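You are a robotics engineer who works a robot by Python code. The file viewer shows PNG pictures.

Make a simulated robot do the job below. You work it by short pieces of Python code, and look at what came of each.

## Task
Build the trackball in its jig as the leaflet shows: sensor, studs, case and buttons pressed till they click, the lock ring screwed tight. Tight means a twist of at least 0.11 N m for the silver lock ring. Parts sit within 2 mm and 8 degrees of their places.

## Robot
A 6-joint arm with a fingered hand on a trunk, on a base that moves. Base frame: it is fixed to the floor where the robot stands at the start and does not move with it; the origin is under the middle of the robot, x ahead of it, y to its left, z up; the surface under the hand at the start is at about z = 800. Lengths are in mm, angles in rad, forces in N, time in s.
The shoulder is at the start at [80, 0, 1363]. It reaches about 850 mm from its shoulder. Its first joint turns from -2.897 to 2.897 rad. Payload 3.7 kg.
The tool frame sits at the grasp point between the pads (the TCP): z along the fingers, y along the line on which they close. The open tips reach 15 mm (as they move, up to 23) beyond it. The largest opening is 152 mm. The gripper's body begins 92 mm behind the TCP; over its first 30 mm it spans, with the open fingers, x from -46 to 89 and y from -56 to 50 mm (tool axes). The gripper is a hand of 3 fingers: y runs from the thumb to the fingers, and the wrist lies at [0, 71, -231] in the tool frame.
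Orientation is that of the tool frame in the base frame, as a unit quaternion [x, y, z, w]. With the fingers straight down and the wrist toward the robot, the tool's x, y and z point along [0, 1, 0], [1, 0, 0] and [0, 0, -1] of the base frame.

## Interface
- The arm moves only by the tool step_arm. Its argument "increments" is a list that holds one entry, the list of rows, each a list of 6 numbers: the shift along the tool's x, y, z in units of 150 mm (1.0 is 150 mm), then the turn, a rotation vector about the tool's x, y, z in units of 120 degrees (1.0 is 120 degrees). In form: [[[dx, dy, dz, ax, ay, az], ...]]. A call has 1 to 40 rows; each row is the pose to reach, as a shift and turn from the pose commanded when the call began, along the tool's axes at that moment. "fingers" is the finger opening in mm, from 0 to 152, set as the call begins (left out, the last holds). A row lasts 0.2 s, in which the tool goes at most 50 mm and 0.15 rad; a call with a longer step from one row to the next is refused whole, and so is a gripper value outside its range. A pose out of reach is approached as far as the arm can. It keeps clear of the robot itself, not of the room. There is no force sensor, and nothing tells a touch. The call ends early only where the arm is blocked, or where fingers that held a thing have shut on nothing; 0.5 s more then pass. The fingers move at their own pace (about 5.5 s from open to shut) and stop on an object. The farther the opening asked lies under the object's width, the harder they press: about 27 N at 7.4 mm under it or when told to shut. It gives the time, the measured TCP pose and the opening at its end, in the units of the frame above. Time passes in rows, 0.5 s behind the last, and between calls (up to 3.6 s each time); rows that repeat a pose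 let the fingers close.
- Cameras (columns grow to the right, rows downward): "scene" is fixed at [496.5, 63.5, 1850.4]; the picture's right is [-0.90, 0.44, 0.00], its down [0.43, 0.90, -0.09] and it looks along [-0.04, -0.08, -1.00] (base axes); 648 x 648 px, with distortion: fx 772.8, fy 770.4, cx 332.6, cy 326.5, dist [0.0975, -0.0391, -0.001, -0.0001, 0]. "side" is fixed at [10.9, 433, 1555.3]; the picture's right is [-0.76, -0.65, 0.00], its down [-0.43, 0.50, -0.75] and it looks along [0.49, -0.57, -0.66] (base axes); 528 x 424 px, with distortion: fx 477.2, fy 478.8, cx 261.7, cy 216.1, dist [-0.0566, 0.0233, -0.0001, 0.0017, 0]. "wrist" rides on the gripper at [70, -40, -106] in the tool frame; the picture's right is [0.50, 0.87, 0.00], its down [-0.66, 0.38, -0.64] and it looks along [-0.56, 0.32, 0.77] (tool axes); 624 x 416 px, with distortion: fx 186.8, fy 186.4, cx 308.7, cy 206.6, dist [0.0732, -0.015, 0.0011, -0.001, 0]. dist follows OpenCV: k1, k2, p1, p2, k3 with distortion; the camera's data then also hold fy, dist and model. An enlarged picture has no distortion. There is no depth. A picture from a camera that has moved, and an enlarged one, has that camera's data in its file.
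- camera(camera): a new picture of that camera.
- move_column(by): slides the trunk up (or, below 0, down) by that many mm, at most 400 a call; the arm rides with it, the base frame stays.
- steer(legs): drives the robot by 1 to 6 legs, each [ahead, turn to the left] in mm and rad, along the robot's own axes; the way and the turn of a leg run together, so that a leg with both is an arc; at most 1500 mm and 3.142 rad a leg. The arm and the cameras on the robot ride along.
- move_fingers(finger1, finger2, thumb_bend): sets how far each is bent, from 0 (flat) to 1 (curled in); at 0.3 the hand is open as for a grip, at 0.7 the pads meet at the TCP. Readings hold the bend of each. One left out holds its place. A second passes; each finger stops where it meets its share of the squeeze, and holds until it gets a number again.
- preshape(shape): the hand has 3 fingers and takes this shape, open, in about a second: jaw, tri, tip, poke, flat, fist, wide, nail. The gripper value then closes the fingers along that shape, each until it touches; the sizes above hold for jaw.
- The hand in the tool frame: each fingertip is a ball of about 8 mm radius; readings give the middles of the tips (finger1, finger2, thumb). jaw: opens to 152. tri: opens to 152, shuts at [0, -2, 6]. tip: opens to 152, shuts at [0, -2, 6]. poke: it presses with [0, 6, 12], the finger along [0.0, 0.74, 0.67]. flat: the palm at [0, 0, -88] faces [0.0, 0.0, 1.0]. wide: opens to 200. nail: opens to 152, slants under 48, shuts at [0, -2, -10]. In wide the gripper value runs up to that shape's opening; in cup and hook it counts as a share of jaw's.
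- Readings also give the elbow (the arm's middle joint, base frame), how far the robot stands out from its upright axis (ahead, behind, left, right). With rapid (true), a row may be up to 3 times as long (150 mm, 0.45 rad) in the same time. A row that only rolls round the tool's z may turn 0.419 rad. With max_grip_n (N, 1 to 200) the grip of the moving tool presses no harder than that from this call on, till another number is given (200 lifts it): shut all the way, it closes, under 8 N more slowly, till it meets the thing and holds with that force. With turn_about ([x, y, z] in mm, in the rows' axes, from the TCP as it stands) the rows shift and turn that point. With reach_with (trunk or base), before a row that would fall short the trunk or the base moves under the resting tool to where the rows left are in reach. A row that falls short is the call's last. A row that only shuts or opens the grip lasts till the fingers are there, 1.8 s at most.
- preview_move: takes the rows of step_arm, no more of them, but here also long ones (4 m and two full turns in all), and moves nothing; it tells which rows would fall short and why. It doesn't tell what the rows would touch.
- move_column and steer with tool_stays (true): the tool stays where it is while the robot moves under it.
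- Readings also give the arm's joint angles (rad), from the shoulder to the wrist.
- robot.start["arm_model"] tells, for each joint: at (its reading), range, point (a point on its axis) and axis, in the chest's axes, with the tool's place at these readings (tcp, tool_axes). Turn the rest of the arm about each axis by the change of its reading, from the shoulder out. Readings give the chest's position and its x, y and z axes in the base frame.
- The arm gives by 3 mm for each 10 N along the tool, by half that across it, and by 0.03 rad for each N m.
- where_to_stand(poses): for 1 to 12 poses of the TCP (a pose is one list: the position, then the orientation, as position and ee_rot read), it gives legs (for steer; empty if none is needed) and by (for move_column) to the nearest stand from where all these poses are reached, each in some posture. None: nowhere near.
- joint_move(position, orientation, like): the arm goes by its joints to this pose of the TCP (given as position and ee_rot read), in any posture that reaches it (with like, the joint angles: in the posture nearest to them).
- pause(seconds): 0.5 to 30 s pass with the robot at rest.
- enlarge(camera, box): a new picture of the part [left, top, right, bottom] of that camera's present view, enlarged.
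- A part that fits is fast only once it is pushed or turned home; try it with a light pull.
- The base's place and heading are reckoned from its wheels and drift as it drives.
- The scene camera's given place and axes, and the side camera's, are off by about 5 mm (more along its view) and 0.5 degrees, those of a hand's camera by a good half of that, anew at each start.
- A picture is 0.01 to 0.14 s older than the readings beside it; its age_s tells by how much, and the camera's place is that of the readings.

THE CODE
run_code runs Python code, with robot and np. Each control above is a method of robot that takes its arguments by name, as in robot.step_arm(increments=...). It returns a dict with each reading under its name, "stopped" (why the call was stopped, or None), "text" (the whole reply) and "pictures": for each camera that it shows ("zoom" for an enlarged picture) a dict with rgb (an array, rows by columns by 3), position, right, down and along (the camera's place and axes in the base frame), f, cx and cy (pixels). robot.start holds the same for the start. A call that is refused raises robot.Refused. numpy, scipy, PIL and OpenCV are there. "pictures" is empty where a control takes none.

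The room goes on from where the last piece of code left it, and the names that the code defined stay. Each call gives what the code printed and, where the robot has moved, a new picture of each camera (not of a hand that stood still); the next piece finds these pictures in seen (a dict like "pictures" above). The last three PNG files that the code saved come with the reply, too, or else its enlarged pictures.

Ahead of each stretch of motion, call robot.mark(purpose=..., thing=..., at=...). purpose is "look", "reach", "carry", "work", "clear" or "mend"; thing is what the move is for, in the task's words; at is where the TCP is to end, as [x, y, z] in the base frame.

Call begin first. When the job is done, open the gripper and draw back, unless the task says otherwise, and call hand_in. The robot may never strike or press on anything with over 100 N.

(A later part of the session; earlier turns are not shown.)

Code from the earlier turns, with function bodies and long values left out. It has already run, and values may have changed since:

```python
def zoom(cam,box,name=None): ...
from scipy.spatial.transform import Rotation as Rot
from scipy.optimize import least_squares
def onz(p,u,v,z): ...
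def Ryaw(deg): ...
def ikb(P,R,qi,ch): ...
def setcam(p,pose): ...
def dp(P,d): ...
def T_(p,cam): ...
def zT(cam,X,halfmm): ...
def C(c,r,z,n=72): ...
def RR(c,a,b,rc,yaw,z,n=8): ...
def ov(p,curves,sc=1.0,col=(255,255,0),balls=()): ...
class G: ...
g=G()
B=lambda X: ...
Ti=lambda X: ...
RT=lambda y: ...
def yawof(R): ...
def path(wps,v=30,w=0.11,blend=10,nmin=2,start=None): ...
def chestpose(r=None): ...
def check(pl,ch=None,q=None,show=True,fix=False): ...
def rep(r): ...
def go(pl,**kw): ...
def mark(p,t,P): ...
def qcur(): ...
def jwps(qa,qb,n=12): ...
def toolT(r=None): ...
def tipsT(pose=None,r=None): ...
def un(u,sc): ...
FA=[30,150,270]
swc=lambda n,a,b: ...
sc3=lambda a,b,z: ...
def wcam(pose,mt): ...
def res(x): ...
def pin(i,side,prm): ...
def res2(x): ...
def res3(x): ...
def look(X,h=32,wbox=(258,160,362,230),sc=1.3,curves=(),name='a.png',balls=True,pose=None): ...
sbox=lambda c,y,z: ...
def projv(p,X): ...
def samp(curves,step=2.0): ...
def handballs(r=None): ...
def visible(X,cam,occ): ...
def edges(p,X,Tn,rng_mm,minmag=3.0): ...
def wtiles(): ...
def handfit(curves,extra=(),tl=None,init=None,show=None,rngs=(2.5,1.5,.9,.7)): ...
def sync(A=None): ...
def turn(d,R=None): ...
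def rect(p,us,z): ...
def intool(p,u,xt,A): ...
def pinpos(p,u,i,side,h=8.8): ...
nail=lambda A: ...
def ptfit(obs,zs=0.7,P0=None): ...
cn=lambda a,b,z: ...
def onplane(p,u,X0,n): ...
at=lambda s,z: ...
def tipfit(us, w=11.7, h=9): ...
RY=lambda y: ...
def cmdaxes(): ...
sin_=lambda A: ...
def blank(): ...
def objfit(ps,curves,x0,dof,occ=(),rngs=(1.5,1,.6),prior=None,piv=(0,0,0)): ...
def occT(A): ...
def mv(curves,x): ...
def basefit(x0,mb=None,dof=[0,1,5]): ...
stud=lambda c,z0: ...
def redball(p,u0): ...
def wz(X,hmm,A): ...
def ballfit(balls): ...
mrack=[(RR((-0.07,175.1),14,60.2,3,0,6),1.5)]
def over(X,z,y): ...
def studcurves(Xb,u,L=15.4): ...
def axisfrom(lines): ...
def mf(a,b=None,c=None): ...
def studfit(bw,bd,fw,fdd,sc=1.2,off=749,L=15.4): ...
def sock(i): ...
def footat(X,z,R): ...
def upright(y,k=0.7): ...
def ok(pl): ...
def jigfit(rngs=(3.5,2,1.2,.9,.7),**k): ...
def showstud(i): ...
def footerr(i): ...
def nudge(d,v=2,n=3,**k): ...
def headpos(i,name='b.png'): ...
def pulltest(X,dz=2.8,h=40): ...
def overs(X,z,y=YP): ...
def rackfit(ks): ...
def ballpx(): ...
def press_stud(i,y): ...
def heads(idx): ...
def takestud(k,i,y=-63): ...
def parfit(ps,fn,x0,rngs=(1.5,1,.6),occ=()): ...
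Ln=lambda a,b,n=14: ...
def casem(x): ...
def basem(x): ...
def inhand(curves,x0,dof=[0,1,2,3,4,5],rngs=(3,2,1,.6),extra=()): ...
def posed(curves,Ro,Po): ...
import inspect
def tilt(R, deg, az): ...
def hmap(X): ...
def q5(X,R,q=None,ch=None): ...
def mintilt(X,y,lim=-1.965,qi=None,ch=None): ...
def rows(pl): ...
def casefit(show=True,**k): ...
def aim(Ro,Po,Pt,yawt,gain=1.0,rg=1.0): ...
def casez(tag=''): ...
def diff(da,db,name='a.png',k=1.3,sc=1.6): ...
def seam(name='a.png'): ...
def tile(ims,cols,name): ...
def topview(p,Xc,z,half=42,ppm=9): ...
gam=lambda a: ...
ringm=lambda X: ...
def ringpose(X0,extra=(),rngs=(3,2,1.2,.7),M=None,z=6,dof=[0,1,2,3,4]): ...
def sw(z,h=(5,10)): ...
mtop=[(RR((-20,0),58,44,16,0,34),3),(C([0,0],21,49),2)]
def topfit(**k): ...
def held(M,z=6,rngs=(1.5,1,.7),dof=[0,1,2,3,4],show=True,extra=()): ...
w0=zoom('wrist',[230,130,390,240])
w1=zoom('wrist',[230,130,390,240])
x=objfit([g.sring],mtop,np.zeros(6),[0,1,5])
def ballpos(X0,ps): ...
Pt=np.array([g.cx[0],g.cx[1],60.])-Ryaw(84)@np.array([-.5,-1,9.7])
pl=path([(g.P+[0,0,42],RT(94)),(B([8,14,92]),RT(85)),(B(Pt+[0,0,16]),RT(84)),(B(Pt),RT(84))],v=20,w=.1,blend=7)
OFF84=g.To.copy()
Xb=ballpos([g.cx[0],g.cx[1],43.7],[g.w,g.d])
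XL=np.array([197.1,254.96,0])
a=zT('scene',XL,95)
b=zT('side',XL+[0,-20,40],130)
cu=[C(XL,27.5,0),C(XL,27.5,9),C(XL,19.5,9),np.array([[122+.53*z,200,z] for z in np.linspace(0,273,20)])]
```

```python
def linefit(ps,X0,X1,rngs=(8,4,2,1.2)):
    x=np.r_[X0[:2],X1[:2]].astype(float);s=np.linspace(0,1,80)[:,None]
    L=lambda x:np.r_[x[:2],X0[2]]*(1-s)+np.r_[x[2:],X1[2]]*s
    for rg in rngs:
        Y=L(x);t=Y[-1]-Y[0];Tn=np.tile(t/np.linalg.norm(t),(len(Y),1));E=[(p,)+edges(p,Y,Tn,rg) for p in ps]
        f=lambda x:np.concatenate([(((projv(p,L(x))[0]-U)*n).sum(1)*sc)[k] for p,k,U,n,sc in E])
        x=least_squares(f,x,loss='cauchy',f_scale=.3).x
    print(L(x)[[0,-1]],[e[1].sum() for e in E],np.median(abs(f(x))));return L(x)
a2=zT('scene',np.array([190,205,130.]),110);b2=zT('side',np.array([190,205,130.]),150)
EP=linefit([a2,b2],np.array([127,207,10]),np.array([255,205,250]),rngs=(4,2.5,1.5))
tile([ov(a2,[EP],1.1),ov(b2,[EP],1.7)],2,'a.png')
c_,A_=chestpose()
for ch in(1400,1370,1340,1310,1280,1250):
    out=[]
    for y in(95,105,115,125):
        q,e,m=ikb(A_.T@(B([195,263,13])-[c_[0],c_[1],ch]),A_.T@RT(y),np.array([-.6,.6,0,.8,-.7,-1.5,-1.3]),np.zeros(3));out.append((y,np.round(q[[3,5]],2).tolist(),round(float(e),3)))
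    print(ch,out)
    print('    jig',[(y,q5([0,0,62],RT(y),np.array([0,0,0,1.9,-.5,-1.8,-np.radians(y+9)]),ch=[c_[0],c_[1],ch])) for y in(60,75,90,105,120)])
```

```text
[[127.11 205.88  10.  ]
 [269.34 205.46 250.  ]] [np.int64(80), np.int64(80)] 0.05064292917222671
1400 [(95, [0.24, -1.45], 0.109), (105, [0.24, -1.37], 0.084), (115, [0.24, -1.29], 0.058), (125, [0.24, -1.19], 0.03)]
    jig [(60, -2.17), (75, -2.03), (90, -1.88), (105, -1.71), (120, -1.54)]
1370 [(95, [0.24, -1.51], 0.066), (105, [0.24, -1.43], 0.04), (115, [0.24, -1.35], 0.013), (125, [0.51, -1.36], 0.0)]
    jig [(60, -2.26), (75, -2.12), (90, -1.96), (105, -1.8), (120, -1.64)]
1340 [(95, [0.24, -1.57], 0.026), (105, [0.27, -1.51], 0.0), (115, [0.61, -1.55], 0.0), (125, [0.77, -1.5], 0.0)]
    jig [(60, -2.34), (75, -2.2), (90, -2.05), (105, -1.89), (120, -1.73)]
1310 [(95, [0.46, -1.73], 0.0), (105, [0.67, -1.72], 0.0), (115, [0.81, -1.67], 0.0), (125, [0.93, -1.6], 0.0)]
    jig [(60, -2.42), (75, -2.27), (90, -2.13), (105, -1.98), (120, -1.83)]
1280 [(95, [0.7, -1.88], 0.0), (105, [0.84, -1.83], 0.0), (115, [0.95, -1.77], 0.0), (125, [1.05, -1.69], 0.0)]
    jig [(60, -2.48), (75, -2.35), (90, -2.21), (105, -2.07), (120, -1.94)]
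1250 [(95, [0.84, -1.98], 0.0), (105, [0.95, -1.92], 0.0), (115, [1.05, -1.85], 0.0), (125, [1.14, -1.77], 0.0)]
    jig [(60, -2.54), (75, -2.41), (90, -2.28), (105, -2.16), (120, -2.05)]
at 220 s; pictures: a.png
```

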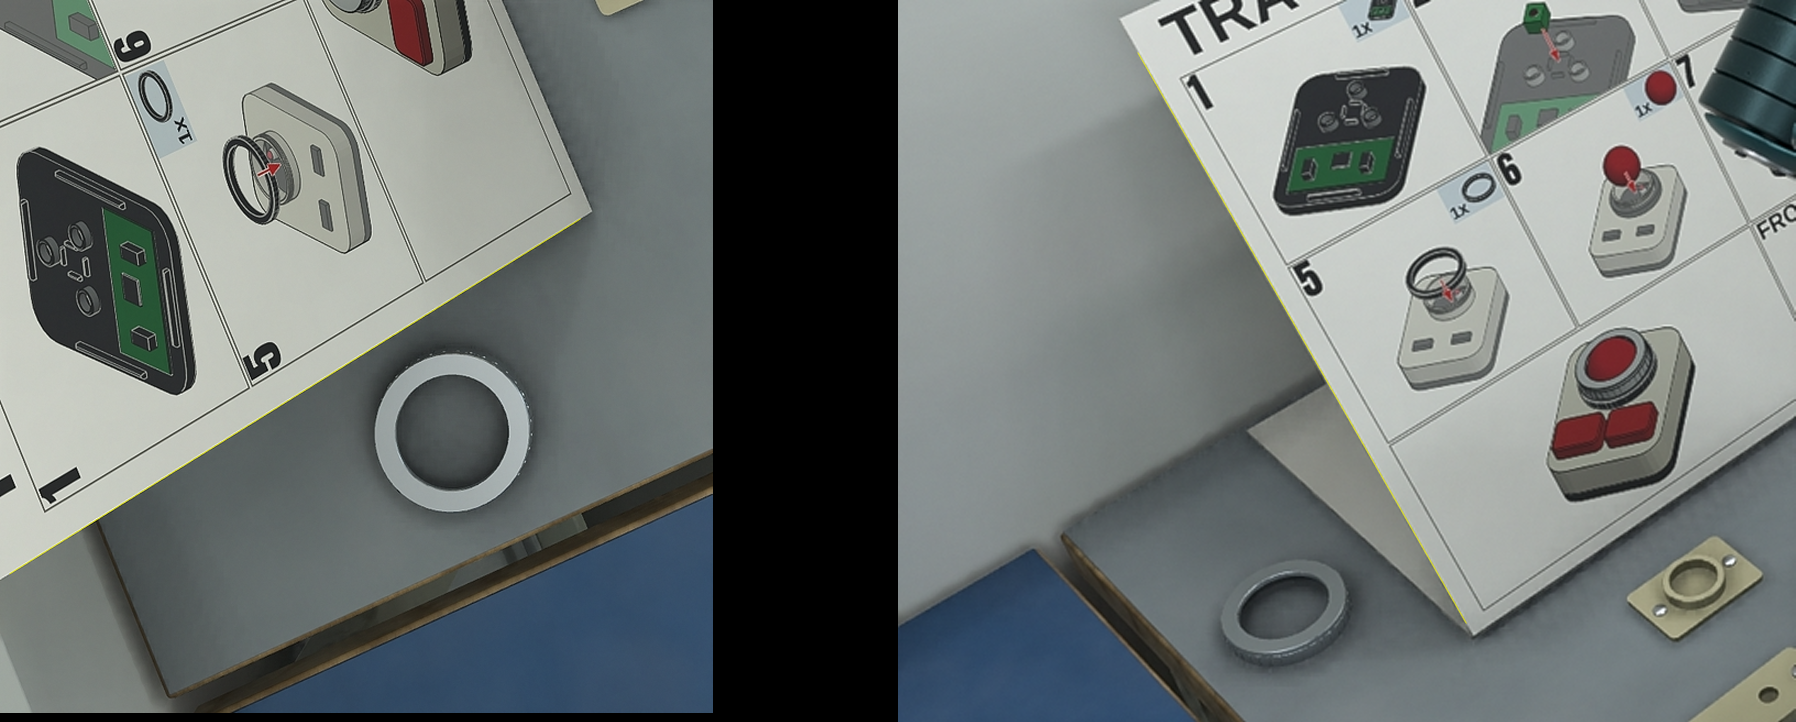

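```python
def handcaps(rr):
    """capsules (a,b,radius) in the tool frame for tip radii rr"""
    out=[];ez=np.array([0,0,1.])
    for i,r_ in enumerate(rr):
        a=np.radians(FA[i]);er=np.array([np.cos(a),np.sin(a),0])
        ch=[er*r_+6*ez,er*(r_+max(0,15-.25*(r_-24)))+ez*-13,er*(54+.35*(r_-24))-42*ez,er*35-100*ez]
        out+=[(ch[0],ch[1],10),(ch[1],ch[2],13),(ch[2],ch[3],16)]
    out+=[(np.array([70,-40,-106.]),np.array([80,-46,-120.]),16),(np.array([76,-44,-116.]),np.array([35,-20,-135.]),9),(np.array([80,-46,-135.]),np.array([40,-15,-175.]),8),(np.array([0,22,-175.]),np.array([0,71,-231.]),42)]
    return out
def capballs(caps,n=6):return [(a+(b-a)*s,r_) for a,b,r_ in caps for s in np.linspace(0,1,n)]
Rh,Ph=g.A;bl=[(Rh@x+Ph,r_) for x,r_ in capballs(handcaps([31,31,32]),3)]
cu=[np.array(C([0,0],r_,z))@Rh.T+Ph for r_,z in((46,-88),(46,-115),(46,-141))]
a=zT('scene',Ph+[0,10,125],110);b=zT('side',Ph+[0,0,110],130)
for p in(a,b):p['rgb']=gam(p['rgb'])
tile([ov(a,cu,1.3,balls=bl),ov(b,cu,1.8,balls=bl)],2,'a.png')
tile([ov(a,[],1.3),ov(b,[],1.8)],2,'b.png')
```

```text
at 220 s; pictures: a.png, b.png
```

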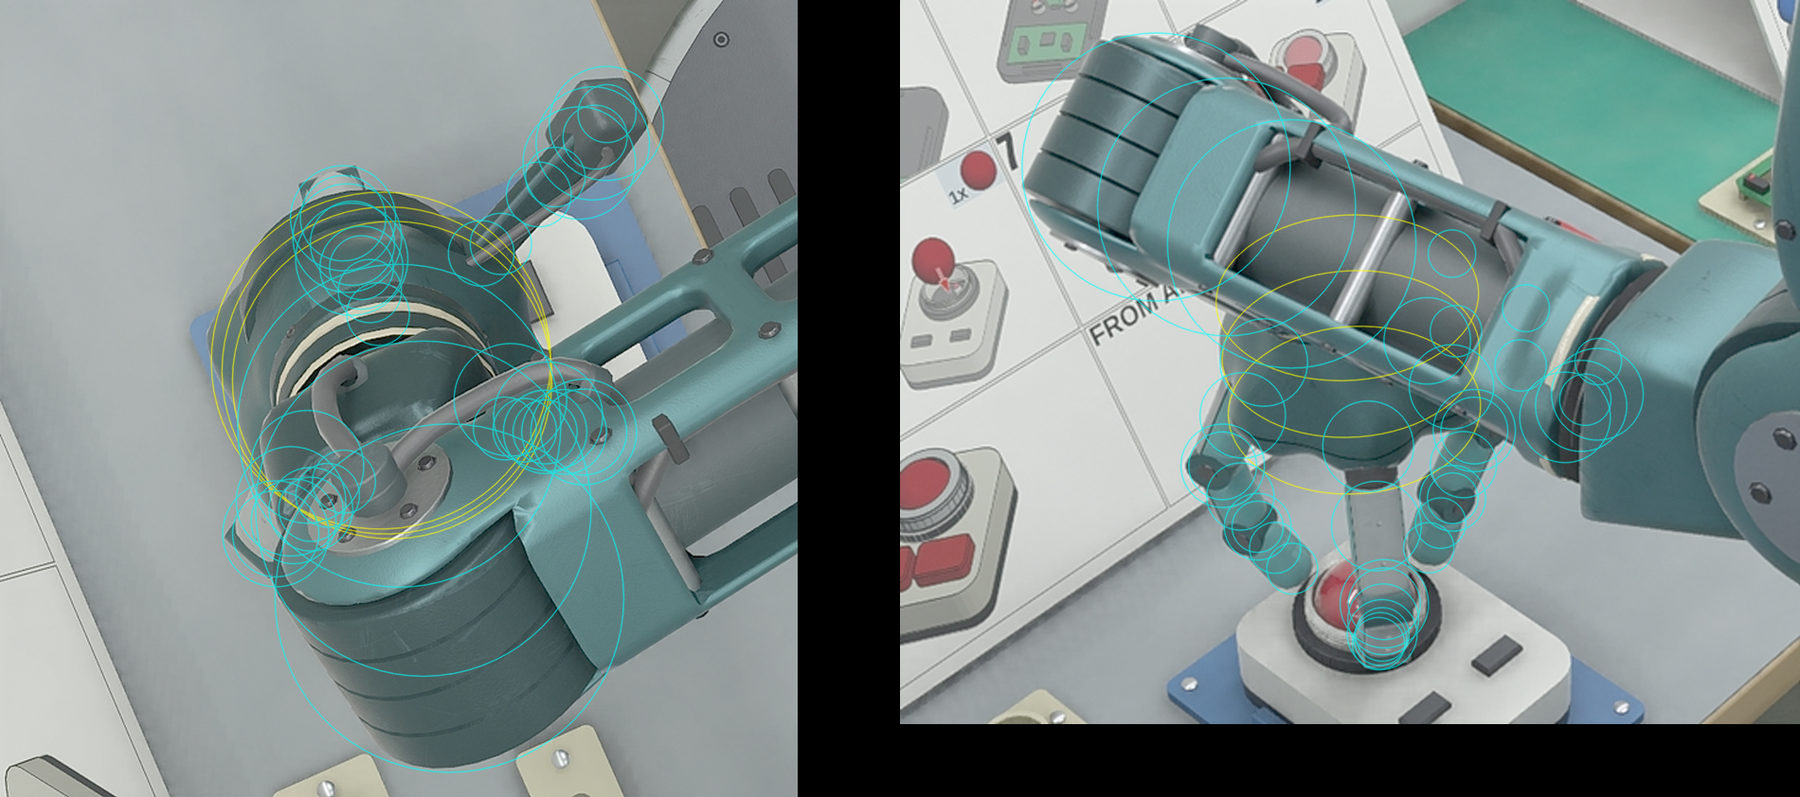

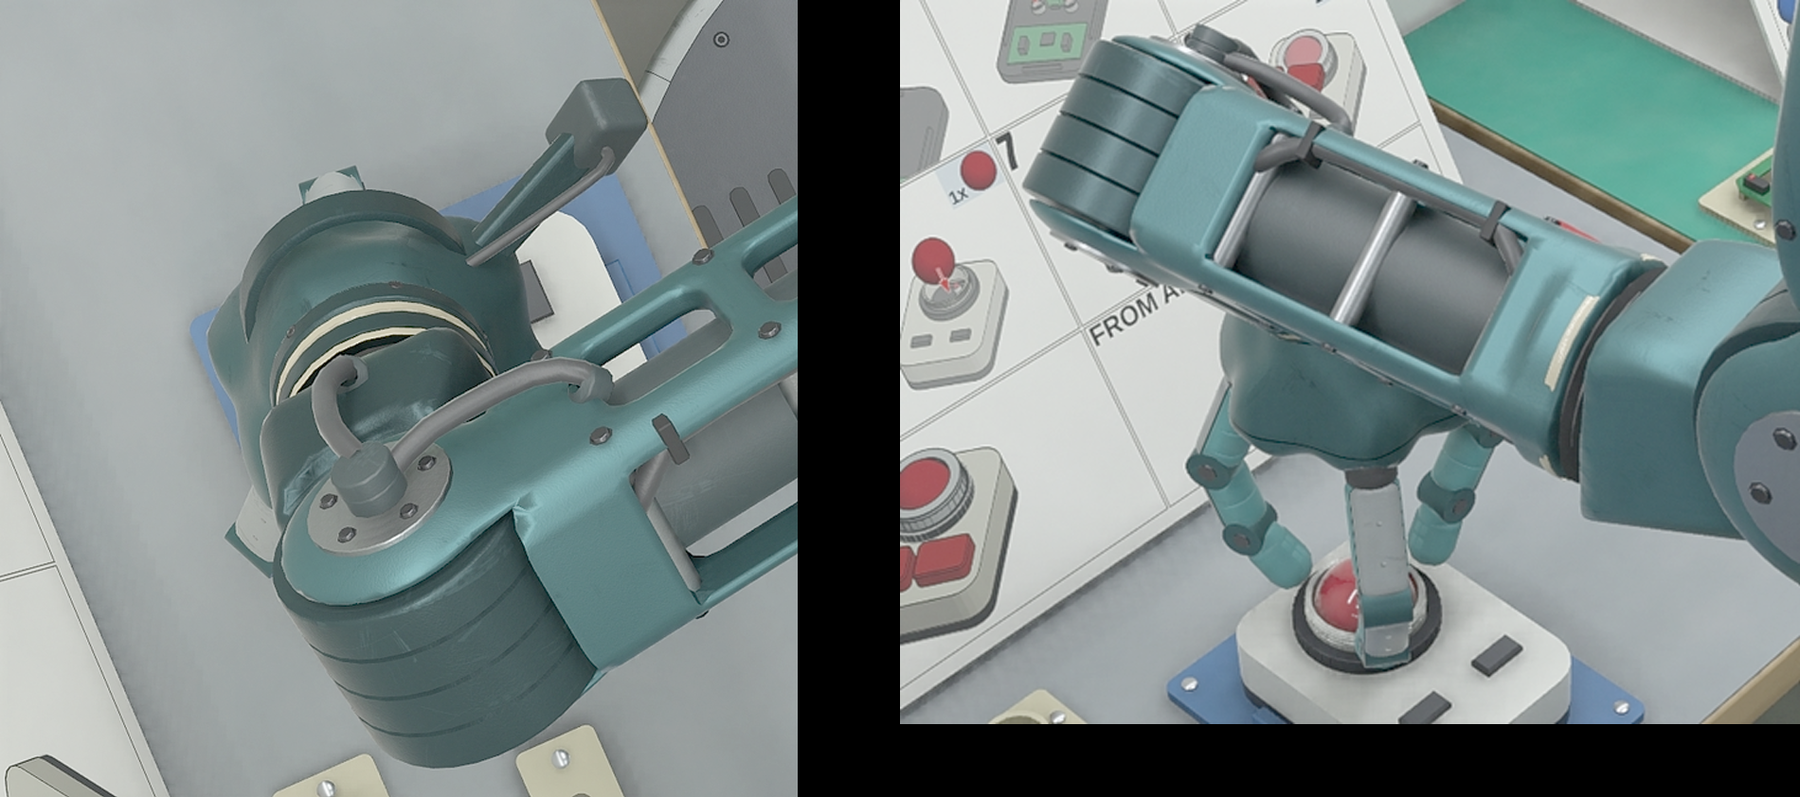

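```python
LY=[-217.,205.7];Lo=np.array([121.2,0,0]);Lu=np.array([.593,0,1]);Lu/=np.linalg.norm(Lu);Lnn=np.array([Lu[2],0,-Lu[0]])
def dleaf(X):
    d=X-Lo;u=d@Lu;n=d@Lnn
    e=np.c_[np.maximum(0,np.maximum(-u,u-320)),np.maximum(0,np.maximum(-n,n-4)),np.maximum(0,np.maximum(LY[0]-X[:,1],X[:,1]-LY[1]))]
    return np.linalg.norm(e,axis=1)
def clear(P,R,rr,part=False):
    bl=capballs(handcaps(rr),8);X=np.array([b[0] for b in bl])@R.T+P;d=dleaf(X)-np.array([b[1] for b in bl])
    t=np.linspace(0,2*np.pi,48);pal=np.array([[50*np.cos(a),50*np.sin(a),z] for a in t for z in np.linspace(-88,-150,10)])
    dp_=dleaf(pal@R.T+P).min();d=d.reshape(-1,8).min(1)
    o=[d[0:3].min(),d[3:6].min(),d[6:9].min(),d[9:12].min(),d[12],dp_]
    return [int(round(v)) for v in o] if part else int(round(min(o)))
for y in(95,105,115):
    for s in(4,8,11):
        a=np.radians(y);print(y,s,[clear(XL+[s*np.cos(a),s*np.sin(a),z],Ryaw(y),[38+s]*3,True) for z in(14,28,40)])
u=np.array([[713,383],[0,700]])/1.1;print([onz(a2,np.array(x)/1.1,0) for x in([713,452],[172,697])] if True else '')
```

```text
95 4 [[55, 62, 2, 38, 40, 3], [57, 60, -3, 45, 43, 3], [60, 59, -7, 51, 46, 3]]
95 8 [[59, 66, 4, 39, 44, 7], [61, 64, 0, 46, 47, 7], [64, 63, -4, 52, 50, 7]]
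95 11 [[62, 69, 6, 40, 47, 10], [64, 67, 2, 47, 50, 10], [66, 65, -2, 52, 53, 10]]
105 4 [[50, 65, 6, 30, 41, 3], [53, 64, 2, 37, 44, 3], [54, 63, -2, 43, 48, 3]]
105 8 [[54, 69, 8, 31, 45, 7], [57, 67, 4, 38, 48, 7], [59, 66, 0, 44, 51, 7]]
105 11 [[57, 71, 10, 32, 48, 10], [60, 70, 6, 39, 51, 10], [63, 69, 2, 45, 54, 10]]
115 4 [[44, 68, 10, 21, 41, 3], [44, 66, 6, 29, 45, 3], [45, 66, 3, 35, 49, 3]]
115 8 [[48, 71, 12, 23, 45, 7], [49, 70, 8, 30, 49, 7], [50, 69, 5, 36, 52, 7]]
115 11 [[51, 73, 14, 24, 48, 9], [52, 72, 10, 31, 52, 9], [53, 72, 7, 37, 55, 9]]
Traceback (most recent call last):
  File "code145", line 15, in <module>
    u=np.array([[713,383],[0,700]])/1.1;print([onz(a2,np.array(x)/1.1,0) for x in([713,452],[172,697])] if True else '')
                                               ~~~^^^^^^^^^^^^^^^^^^^^^^
TypeError: onz() missing 1 required positional argument: 'z'
at 220 s; pictures: none, as the robot has not moved
```

```python
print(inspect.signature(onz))
sync();OFF84=g.To.copy()
W1=(B([78,252,52]),RT(120));WIN=[(B([150,290,38]),RT(122)),(B([189,282,30]),RT(119)),(B([193,269,28]),RT(118))]
pin=path(WIN,v=18,w=.1,blend=8,start=W1)
print([clear(Ti(P),g.TR.T@R,[46]*3) for P,R in pin])
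c_,A_=chestpose();check([W1]+pin[::3]+[(B([193.5,262.5,11]),RT(118))],ch=[c_[0],c_[1],1322],q=np.array([-.7,.3,0,1.5,-.7,-1.7,-1.5]))
mark('reach','silver lock ring',B(XL+[-3.5,7.5,14]))
pl=path([(g.P+[0,0,27],RT(85)),(B([20,65,88]),RT(95)),W1],v=28,w=.1,blend=7)
print([np.round(Ti(p)).astype(int).tolist() for p,_ in pl],[clear(Ti(P),g.TR.T@R,[46]*3) for P,R in pl])
r=go(ok(pl),fingers=76)
g.sball=zT('scene',np.array([-20,0,34.]),70)
handfit(mrack+[(EP,3)],init=Ti(g.P),rngs=(4,3,2,1.2,.9,.7));A1=g.A
```

```text
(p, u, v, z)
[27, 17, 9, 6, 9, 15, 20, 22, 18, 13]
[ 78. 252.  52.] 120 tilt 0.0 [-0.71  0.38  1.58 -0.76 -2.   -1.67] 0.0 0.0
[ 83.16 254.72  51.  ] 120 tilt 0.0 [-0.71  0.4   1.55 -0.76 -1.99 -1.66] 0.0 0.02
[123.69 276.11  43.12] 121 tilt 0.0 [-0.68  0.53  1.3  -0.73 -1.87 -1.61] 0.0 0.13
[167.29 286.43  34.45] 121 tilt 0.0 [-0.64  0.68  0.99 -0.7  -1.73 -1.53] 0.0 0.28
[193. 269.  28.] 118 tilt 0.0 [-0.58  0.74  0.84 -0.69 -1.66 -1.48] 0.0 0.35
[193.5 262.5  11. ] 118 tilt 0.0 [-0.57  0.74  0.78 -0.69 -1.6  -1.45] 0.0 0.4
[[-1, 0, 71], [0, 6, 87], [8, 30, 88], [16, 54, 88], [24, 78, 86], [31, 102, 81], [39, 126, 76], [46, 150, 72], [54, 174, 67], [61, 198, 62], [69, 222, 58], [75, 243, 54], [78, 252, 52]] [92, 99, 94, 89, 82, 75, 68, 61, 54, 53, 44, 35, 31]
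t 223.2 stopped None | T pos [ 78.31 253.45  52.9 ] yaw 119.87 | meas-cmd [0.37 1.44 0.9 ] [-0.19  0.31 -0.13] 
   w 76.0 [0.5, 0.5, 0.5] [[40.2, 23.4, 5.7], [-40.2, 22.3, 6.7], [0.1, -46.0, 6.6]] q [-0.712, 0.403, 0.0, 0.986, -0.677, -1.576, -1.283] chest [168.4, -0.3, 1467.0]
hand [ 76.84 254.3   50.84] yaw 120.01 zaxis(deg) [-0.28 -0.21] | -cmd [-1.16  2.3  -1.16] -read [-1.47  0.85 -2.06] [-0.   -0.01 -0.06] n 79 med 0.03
at 223 s; pictures: scene, wrist, side, 979_zoom.png, 980_zoom.png, 981_zoom.png
```

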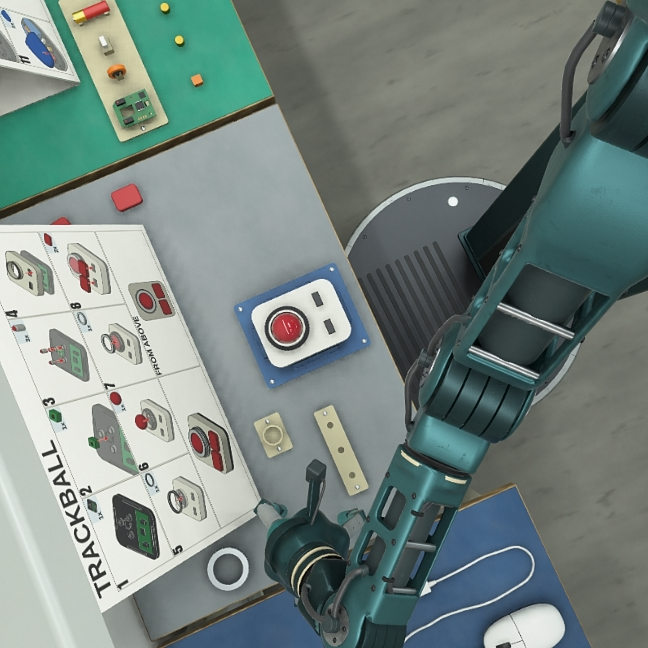

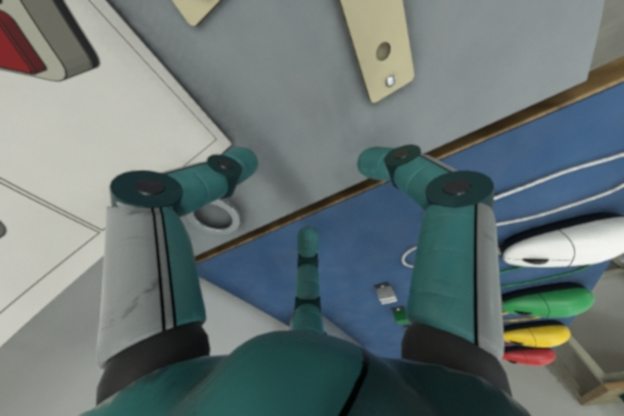

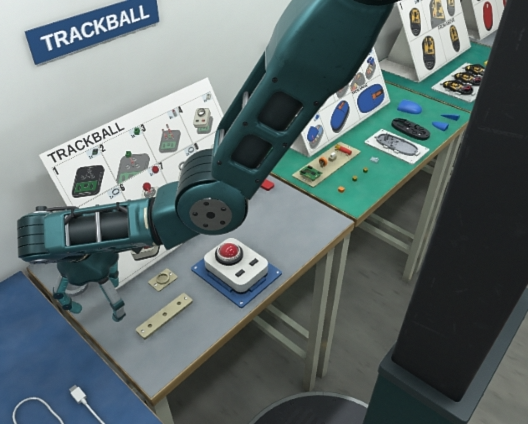

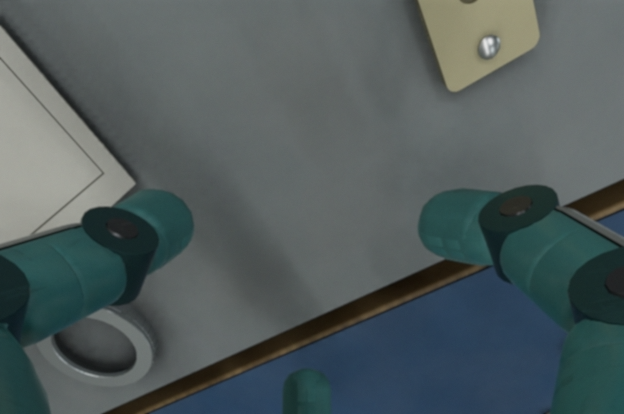

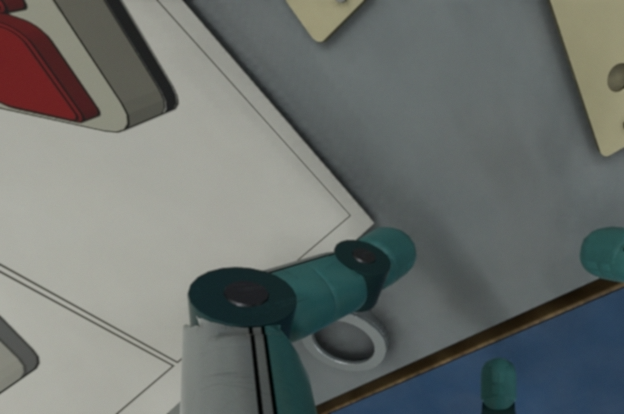

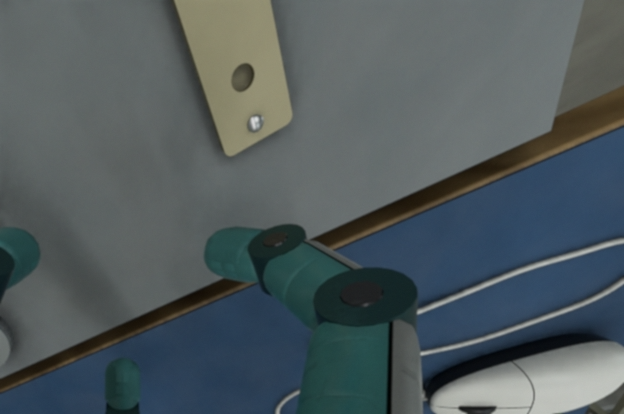

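```python
def column(by):
    r=robot.move_column(by=by,tool_stays=True);g.last=r;rep(r);Rn=cmdaxes();print('axes change',np.degrees(Rot.from_matrix(Rn@g.R.T).as_rotvec()));g.R=Rn
    if r['stopped']:print(r['text'])
    return r
r=column(-132)
handfit(mrack+[(EP,3)],init=A1[1],rngs=(4,3,2,1.2,.9,.7));print(g.A[1]-A1[1])
assert np.linalg.norm(g.A[1]-A1[1])<5
sync()
WIN=[(B([125,293,42]),RT(122)),(B([183,290,31]),RT(120)),(B([193,270,28]),RT(118))]
pin=path(WIN,v=18,w=.1,blend=10)
print([clear(Ti(P),g.TR.T@R,[46]*3) for P,R in pin])
r=go(ok(pin))
LM=[(C([0,0],19.5,9),1.5)]
handfit(mv(LM,np.r_[XL,0,0,0])+[(EP,3)],init=Ti(g.P),rngs=(3,2,1.2,.9,.7))
look(XL+[0,0,6],h=55,wbox=(210,110,410,250),curves=[C(XL,19.5,9),C(XL,27.5,9),C(XL,27.5,0),EP],pose=(g.A[1],g.A[0]))
Rh,Ph=g.A;a=zT('scene',Ph+[0,-20,125],90);a['rgb']=gam(a['rgb']);ov(a,[EP]+[np.array(C([0,0],50,z))@Rh.T+Ph for z in(-100,-130)],1.4).save('b.png')
```

```text
t 225.7 stopped None | T pos [ 78.59 254.06  53.1 ] yaw 119.64 | meas-cmd [0.67 2.04 1.1 ] [-0.03  0.11 -0.36] 
   w 76.0 [0.5, 0.5, 0.5] [[40.2, 23.4, 5.7], [-40.2, 22.3, 6.7], [0.1, -46.0, 6.6]] q [-0.712, 0.377, 0.0, 1.536, -0.75, -1.976, -1.63] chest [167.1, -0.6, 1336.1]
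axes change [-0.02 -0.01 -0.  ]
hand [ 76.63 253.73  52.02] yaw 119.78 zaxis(deg) [-0.11  0.04] | -cmd [-1.37  1.73  0.02] -read [-1.96 -0.33 -1.08] [ 0.07  0.   -0.07] n 81 med 0.05
[-0.22 -0.57  1.19]
[29, 21, 18, 18, 18, 18, 23, 26, 20, 14]
t 228.0 stopped None | T pos [194.42 268.9   28.12] yaw 118.23 | meas-cmd [ 1.38 -1.16  0.12] [0.2  0.16 0.23] 
   w 76.0 [0.5, 0.5, 0.5] [[40.2, 23.4, 5.7], [-40.2, 22.3, 6.7], [0.1, -46.0, 6.6]] q [-0.576, 0.759, 0.0, 0.75, -0.688, -1.6, -1.442] chest [167.3, -0.9, 1336.2]
hand [195.29 268.31  29.39] yaw 118.54 zaxis(deg) [-0.21  0.5 ] | -cmd [ 2.29 -1.69  1.39] -read [ 0.87 -0.58  1.27] [0.31 0.04 0.11] n 123 med 0.05
Traceback (most recent call last):
  File "code147", line 16, in <module>
    Rh,Ph=g.A;a=zT('scene',Ph+[0,-20,125],90);a['rgb']=gam(a['rgb']);ov(a,[EP]+[np.array(C([0,0],50,z))@Rh.T+Ph for z in(-100,-130)],1.4).save('b.png')
                ~~^^^^^^^^^^^^^^^^^^^^^^^^^^^
  File "code11", line 34, in zT
    return T_(zoom(cam,[int(round(u[0]-h)),int(round(u[1]-h)),int(round(u[0]+h)),int(round(u[1]+h))]),cam)
              ~~~~^^^^^^^^^^^^^^^^^^^^^^^^^^^^^^^^^^^^^^^^^^^^^^^^^^^^^^^^^^^^^^^^^^^^^^^^^^^^^^^^^^^
  File "code1", line 8, in zoom
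    r=robot.enlarge(camera=cam,box=box)
Refused: 672 is not a number from 0 to 648
at 228 s; pictures: scene, wrist, side, a.png
```

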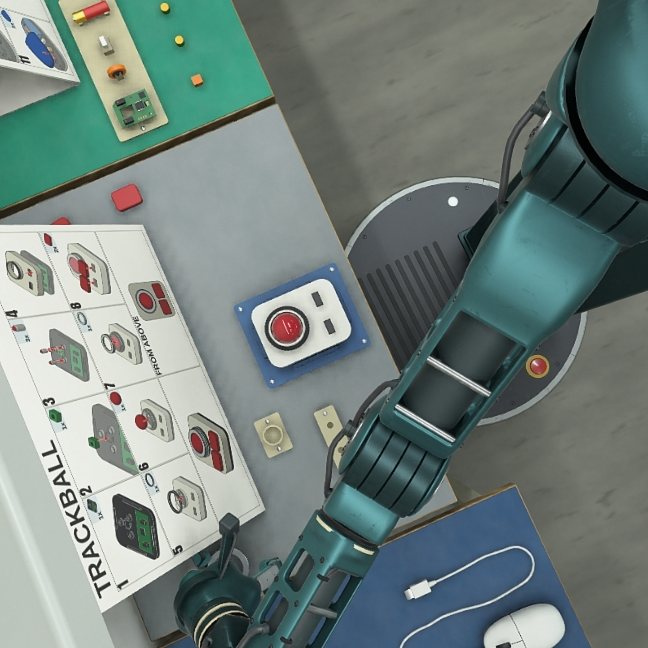

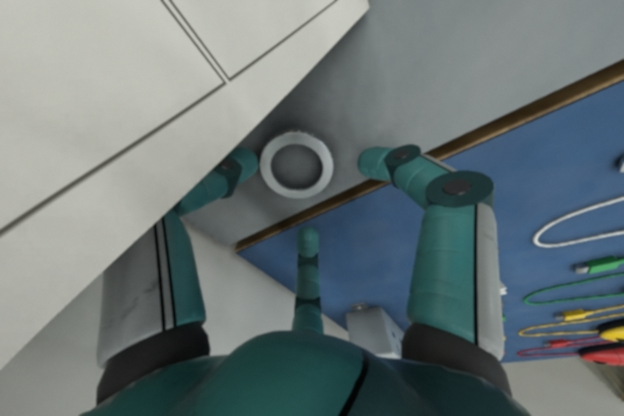

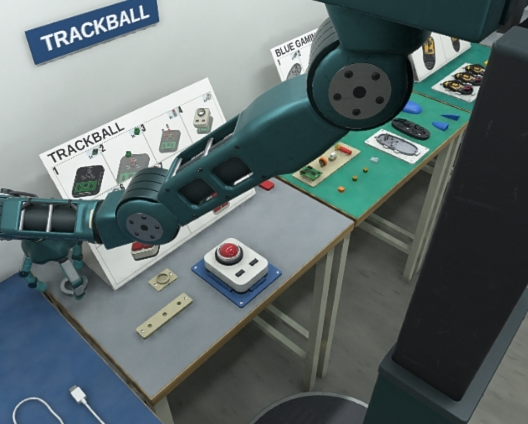

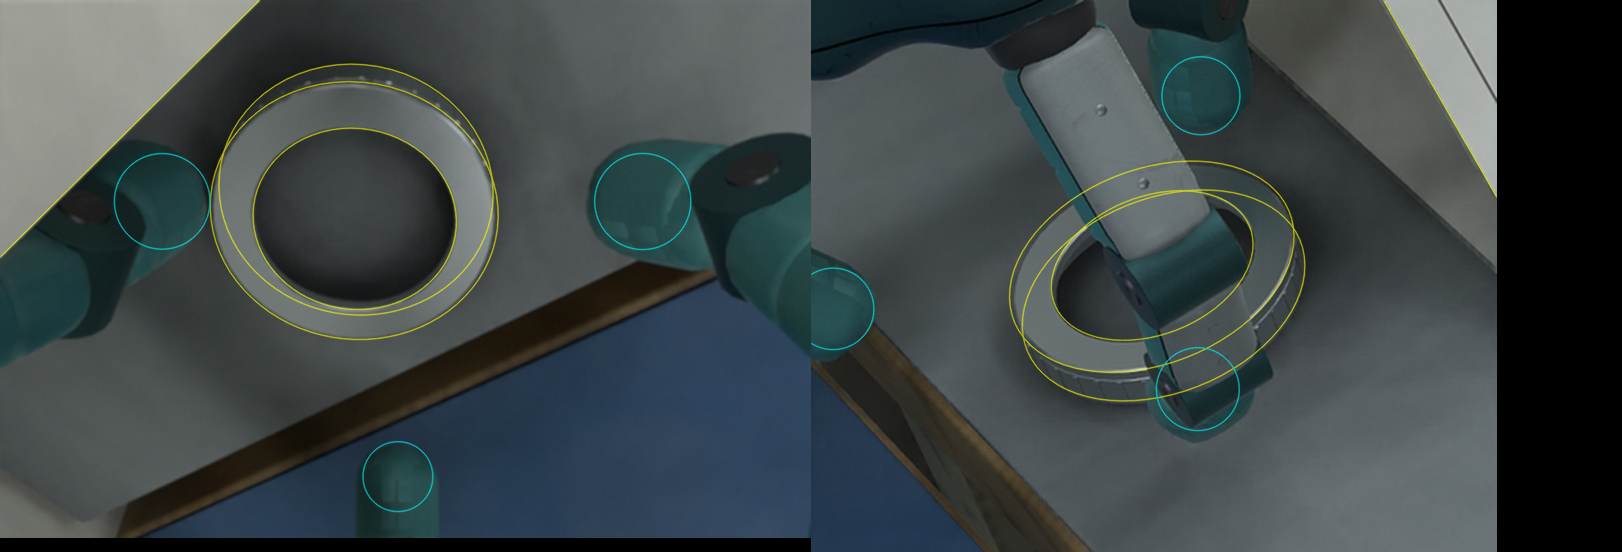

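```python
print('table edge',[onz(a2,x[0]/1.1,x[1]/1.1,0) for x in([713,452],[172,697])])
sync()
tgt=B([194.2,262.5,14.9]);mid=tgt.copy();mid[2]=g.P[2]-5
pl=path([(mid,g.R),(tgt,g.R)],v=4,blend=2);print([clear(Ti(P),g.TR.T@R,[46]*3) for P,R in pl])
r=go(ok(pl))
handfit(mv(LM,np.r_[XL,0,0,0])+[(EP,3)],init=Ti(g.P),rngs=(3,2,1.2,.9,.7))
look(XL+[0,0,6],h=55,wbox=(210,110,410,250),curves=[C(XL,19.5,9),C(XL,27.5,9),C(XL,27.5,0),EP],pose=(g.A[1],g.A[0]))
print(clear(g.A[1],g.A[0],[46]*3,True))
```

```text
table edge [array([118.08, 299.22,   0.  ]), array([322.29, 298.88,   0.  ])]
[12, 9, 7, 7, 7, 7]
t 229.5 stopped None | T pos [194.26 263.12  13.92] yaw 118.23 | meas-cmd [ 0.08  0.62 -0.98] [0.11 0.03 0.23] 
   w 76.0 [0.5, 0.5, 0.5] [[40.2, 23.4, 5.7], [-40.2, 22.3, 6.7], [0.1, -46.0, 6.6]] q [-0.571, 0.75, 0.0, 0.71, -0.689, -1.557, -1.414] chest [167.1, -0.5, 1336.3]
hand [192.89 263.81  14.16] yaw 118.6 zaxis(deg) [-0.11  0.48] | -cmd [-1.31  1.31 -0.74] -read [-1.37  0.7   0.25] [0.37 0.08 0.18] n 117 med 0.08
[46, 72, 14, 20, 46, 7]
at 229 s; pictures: scene, wrist, side, a.png
```

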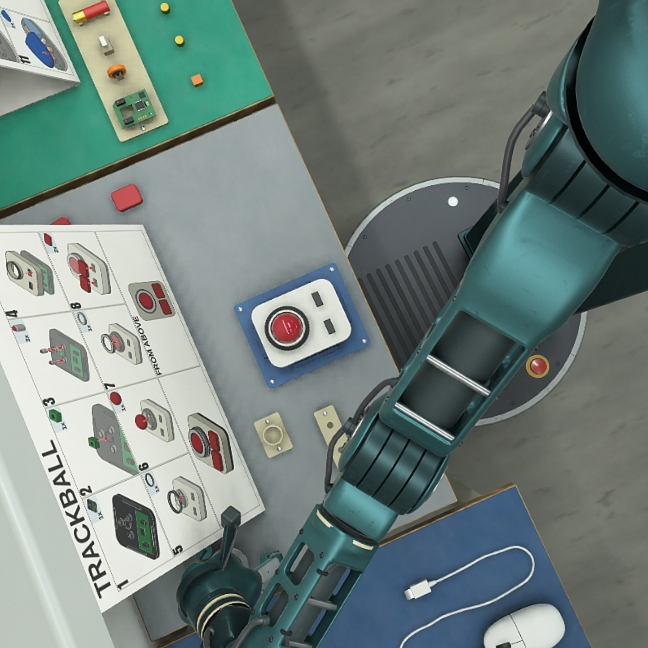

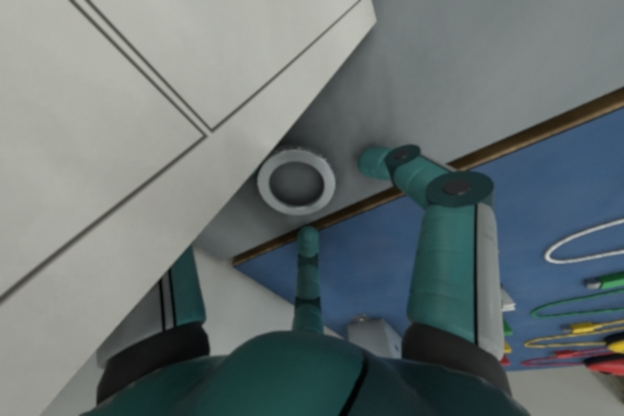

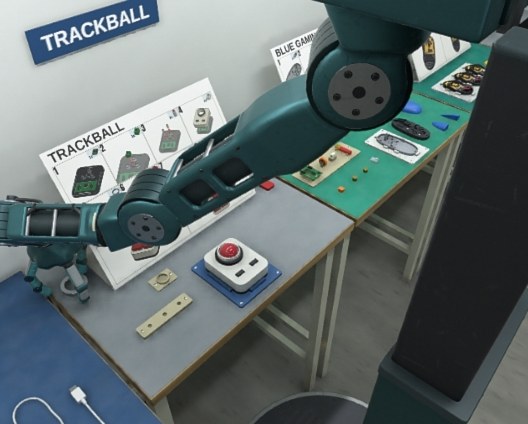

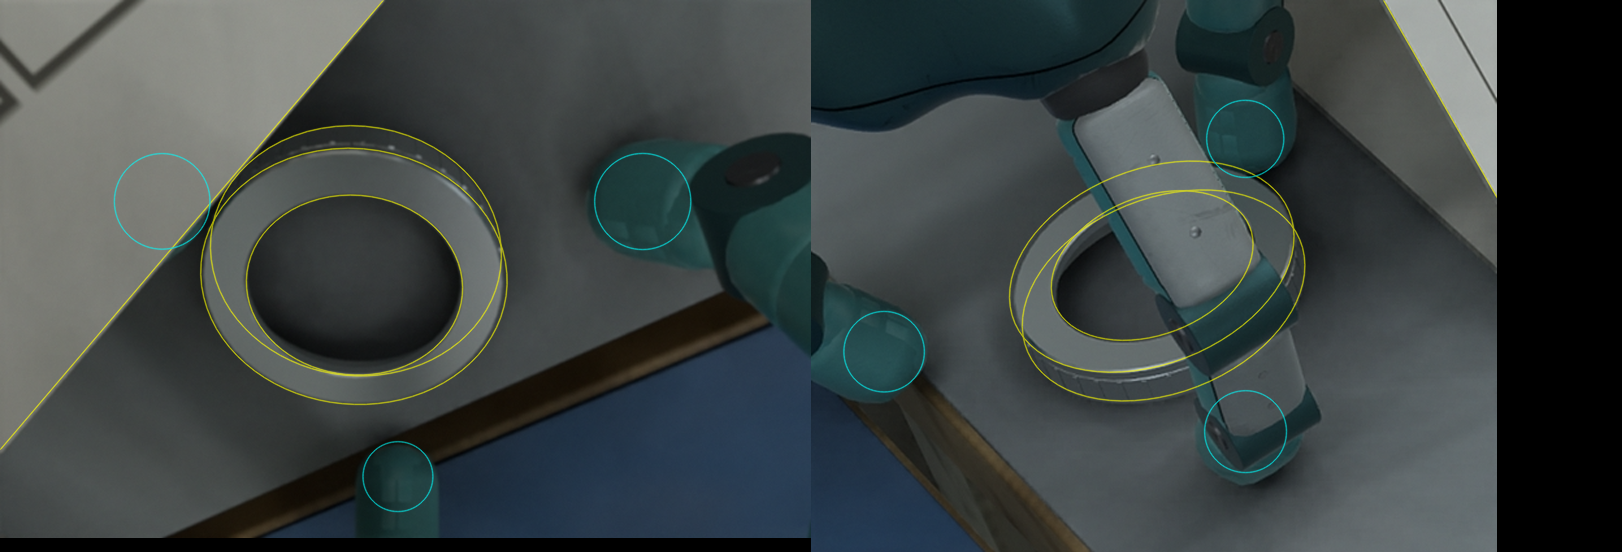

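```python
r=go([(g.P,g.R)],fingers=36,max_grip_n=8)
A1=g.A
handfit([(EP,3)],init=g.A[1],rngs=(2,1.2,.9,.7));g.A=A1;g.tl=[setcam(p,wcam(A1,g.mt)) for p in g.tl]
LM2=[(C([0,0],19.5,9),1.5),(C([0,0],27.2,9),1.5)]
Ro,Po=ringpose(np.r_[g.A[1][:2],0],M=LM2,z=9,rngs=(3,2,1.2,.7))
look(Po+[0,0,6],h=48,wbox=(230,130,390,240),curves=posed(LM2,Ro,Po),pose=(g.A[1],g.A[0]))
```

```text
t 230.8 stopped None | T pos [192.7  261.96  14.42] yaw 118.23 | meas-cmd [-1.52 -0.48 -0.48] [0.11 0.03 0.23] 
   w 51.3 [0.59, 0.55, 0.58] [[26.1, 14.8, 4.6], [-31.9, 18.5, 5.1], [0.0, -29.7, 4.8]] q [-0.571, 0.747, 0.0, 0.712, -0.689, -1.559, -1.414] chest [166.9, -0.7, 1336.2]
hand [192.57 262.44  14.49] yaw 118.31 zaxis(deg) [-0.1  0.3] | -cmd [-1.63 -0.06 -0.41] -read [-0.13  0.48  0.08] [ 0.19  0.07 -0.11] n 35 med 0.07
fit [ 2.41  2.52  0.17  7.71 -4.54  0.  ] n [108, 128, 130, 131, 38] med 0.17
part [195.29 266.33   0.17] yaw -0.31 up(deg) [-4.52 -7.68]
in hand [-3.29  0.94 14.01]
at 231 s; pictures: scene, wrist, side, a.png
```

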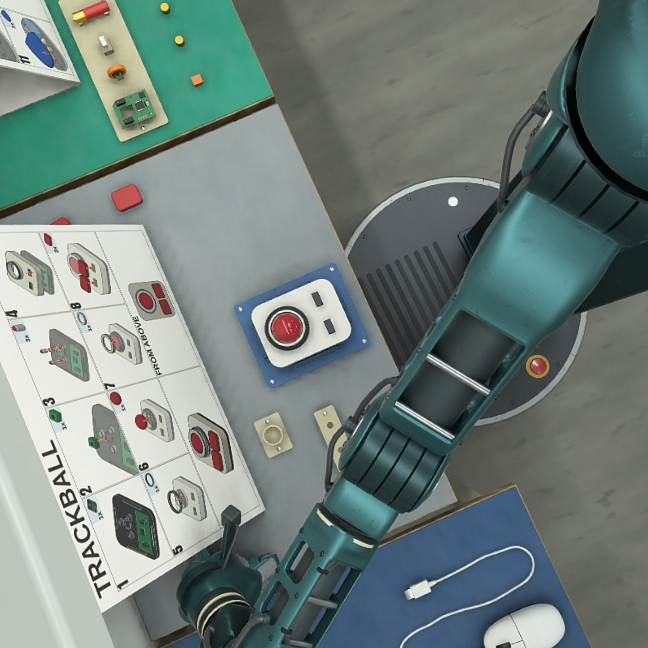

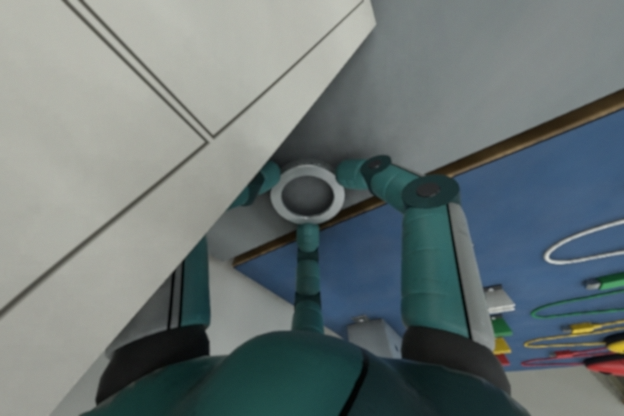

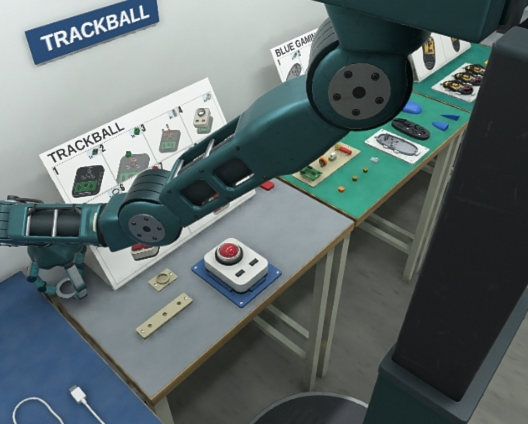

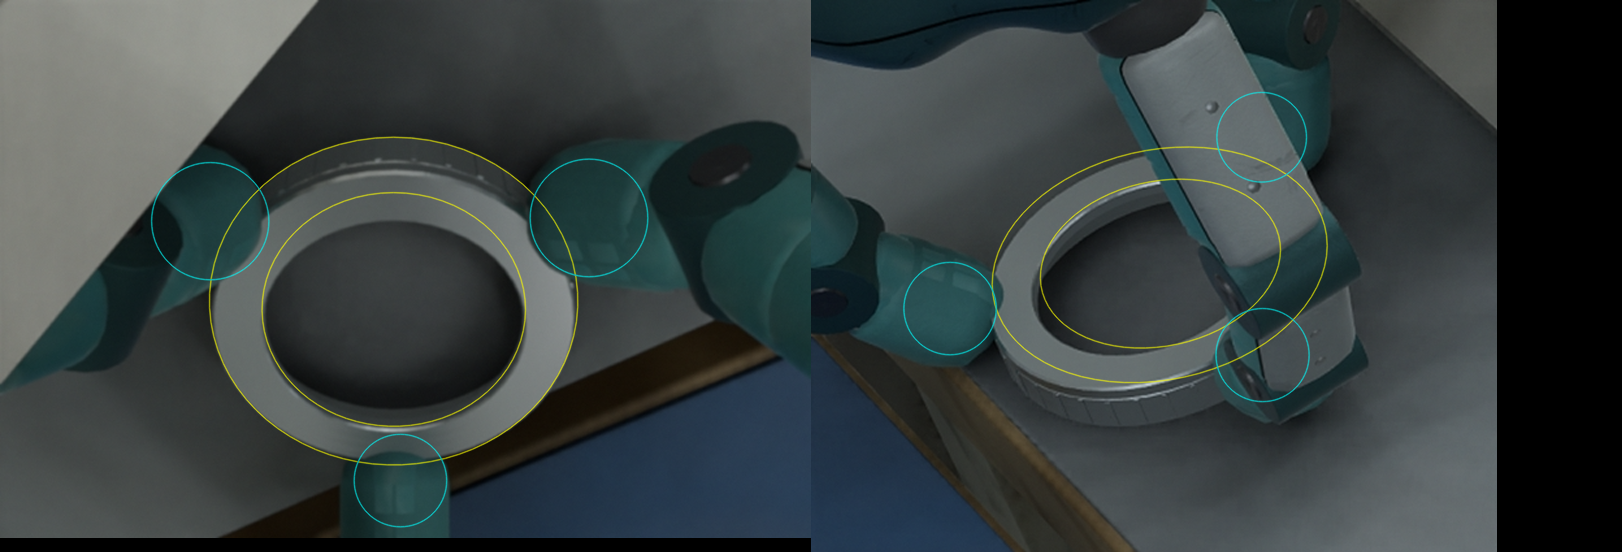

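```python
w0=zoom('wrist',[230,130,390,240])
mark('carry','silver lock ring',OFF84+g.TR@np.array([0,-.5,62]))
sync()
r=go(ok(path([(g.P+g.TR@np.array([0,1,5]),g.R),(g.P+g.TR@np.array([-1,9,12]),g.R)],v=5,blend=2)))
w1=zoom('wrist',[230,130,390,240]);diff(w0,w1,'b.png',k=1.8,sc=1.3)
handfit([(EP,3)],init=Ti(g.P),rngs=(3,2,1.2,.9,.7))
Ro,Po=ringpose(g.A[1]+g.A[0]@np.array([-3.9,2.2,14.2]),M=LM2,z=9,rngs=(2,1.2,.7),dof=[0,1,2])
look(Po+[0,0,6],h=48,wbox=(230,130,390,240),curves=posed(LM2,Ro,Po),pose=(g.A[1],g.A[0]))
```

```text
t 232.1 stopped None | T pos [192.15 272.41  26.58] yaw 118.23 | meas-cmd [ 0.25 -0.42  0.42] [0.11 0.03 0.23] 
   w 50.7 [0.59, 0.55, 0.58] [[26.1, 14.8, 4.6], [-31.6, 17.8, 6.1], [0.0, -29.7, 4.8]] q [-0.586, 0.759, 0.0, 0.738, -0.688, -1.597, -1.428] chest [167.3, -0.5, 1336.2]
hand [192.16 272.07  26.57] yaw 118.34 zaxis(deg) [-0.04  0.25] | -cmd [ 0.28 -0.74  0.41] -read [ 0.01 -0.34 -0.01] [ 0.14  0.01 -0.08] n 41 med 0.02
fit [ 0.94  0.02 -0.36  0.    0.    0.  ] n [151, 162, 162, 162, 65] med 0.11
part [195.48 275.93  12.02] yaw 0.0 up(deg) [0. 0.]
in hand [-4.73  1.77 14.56]
at 232 s; pictures: scene, wrist, side, b.png, a.png
```

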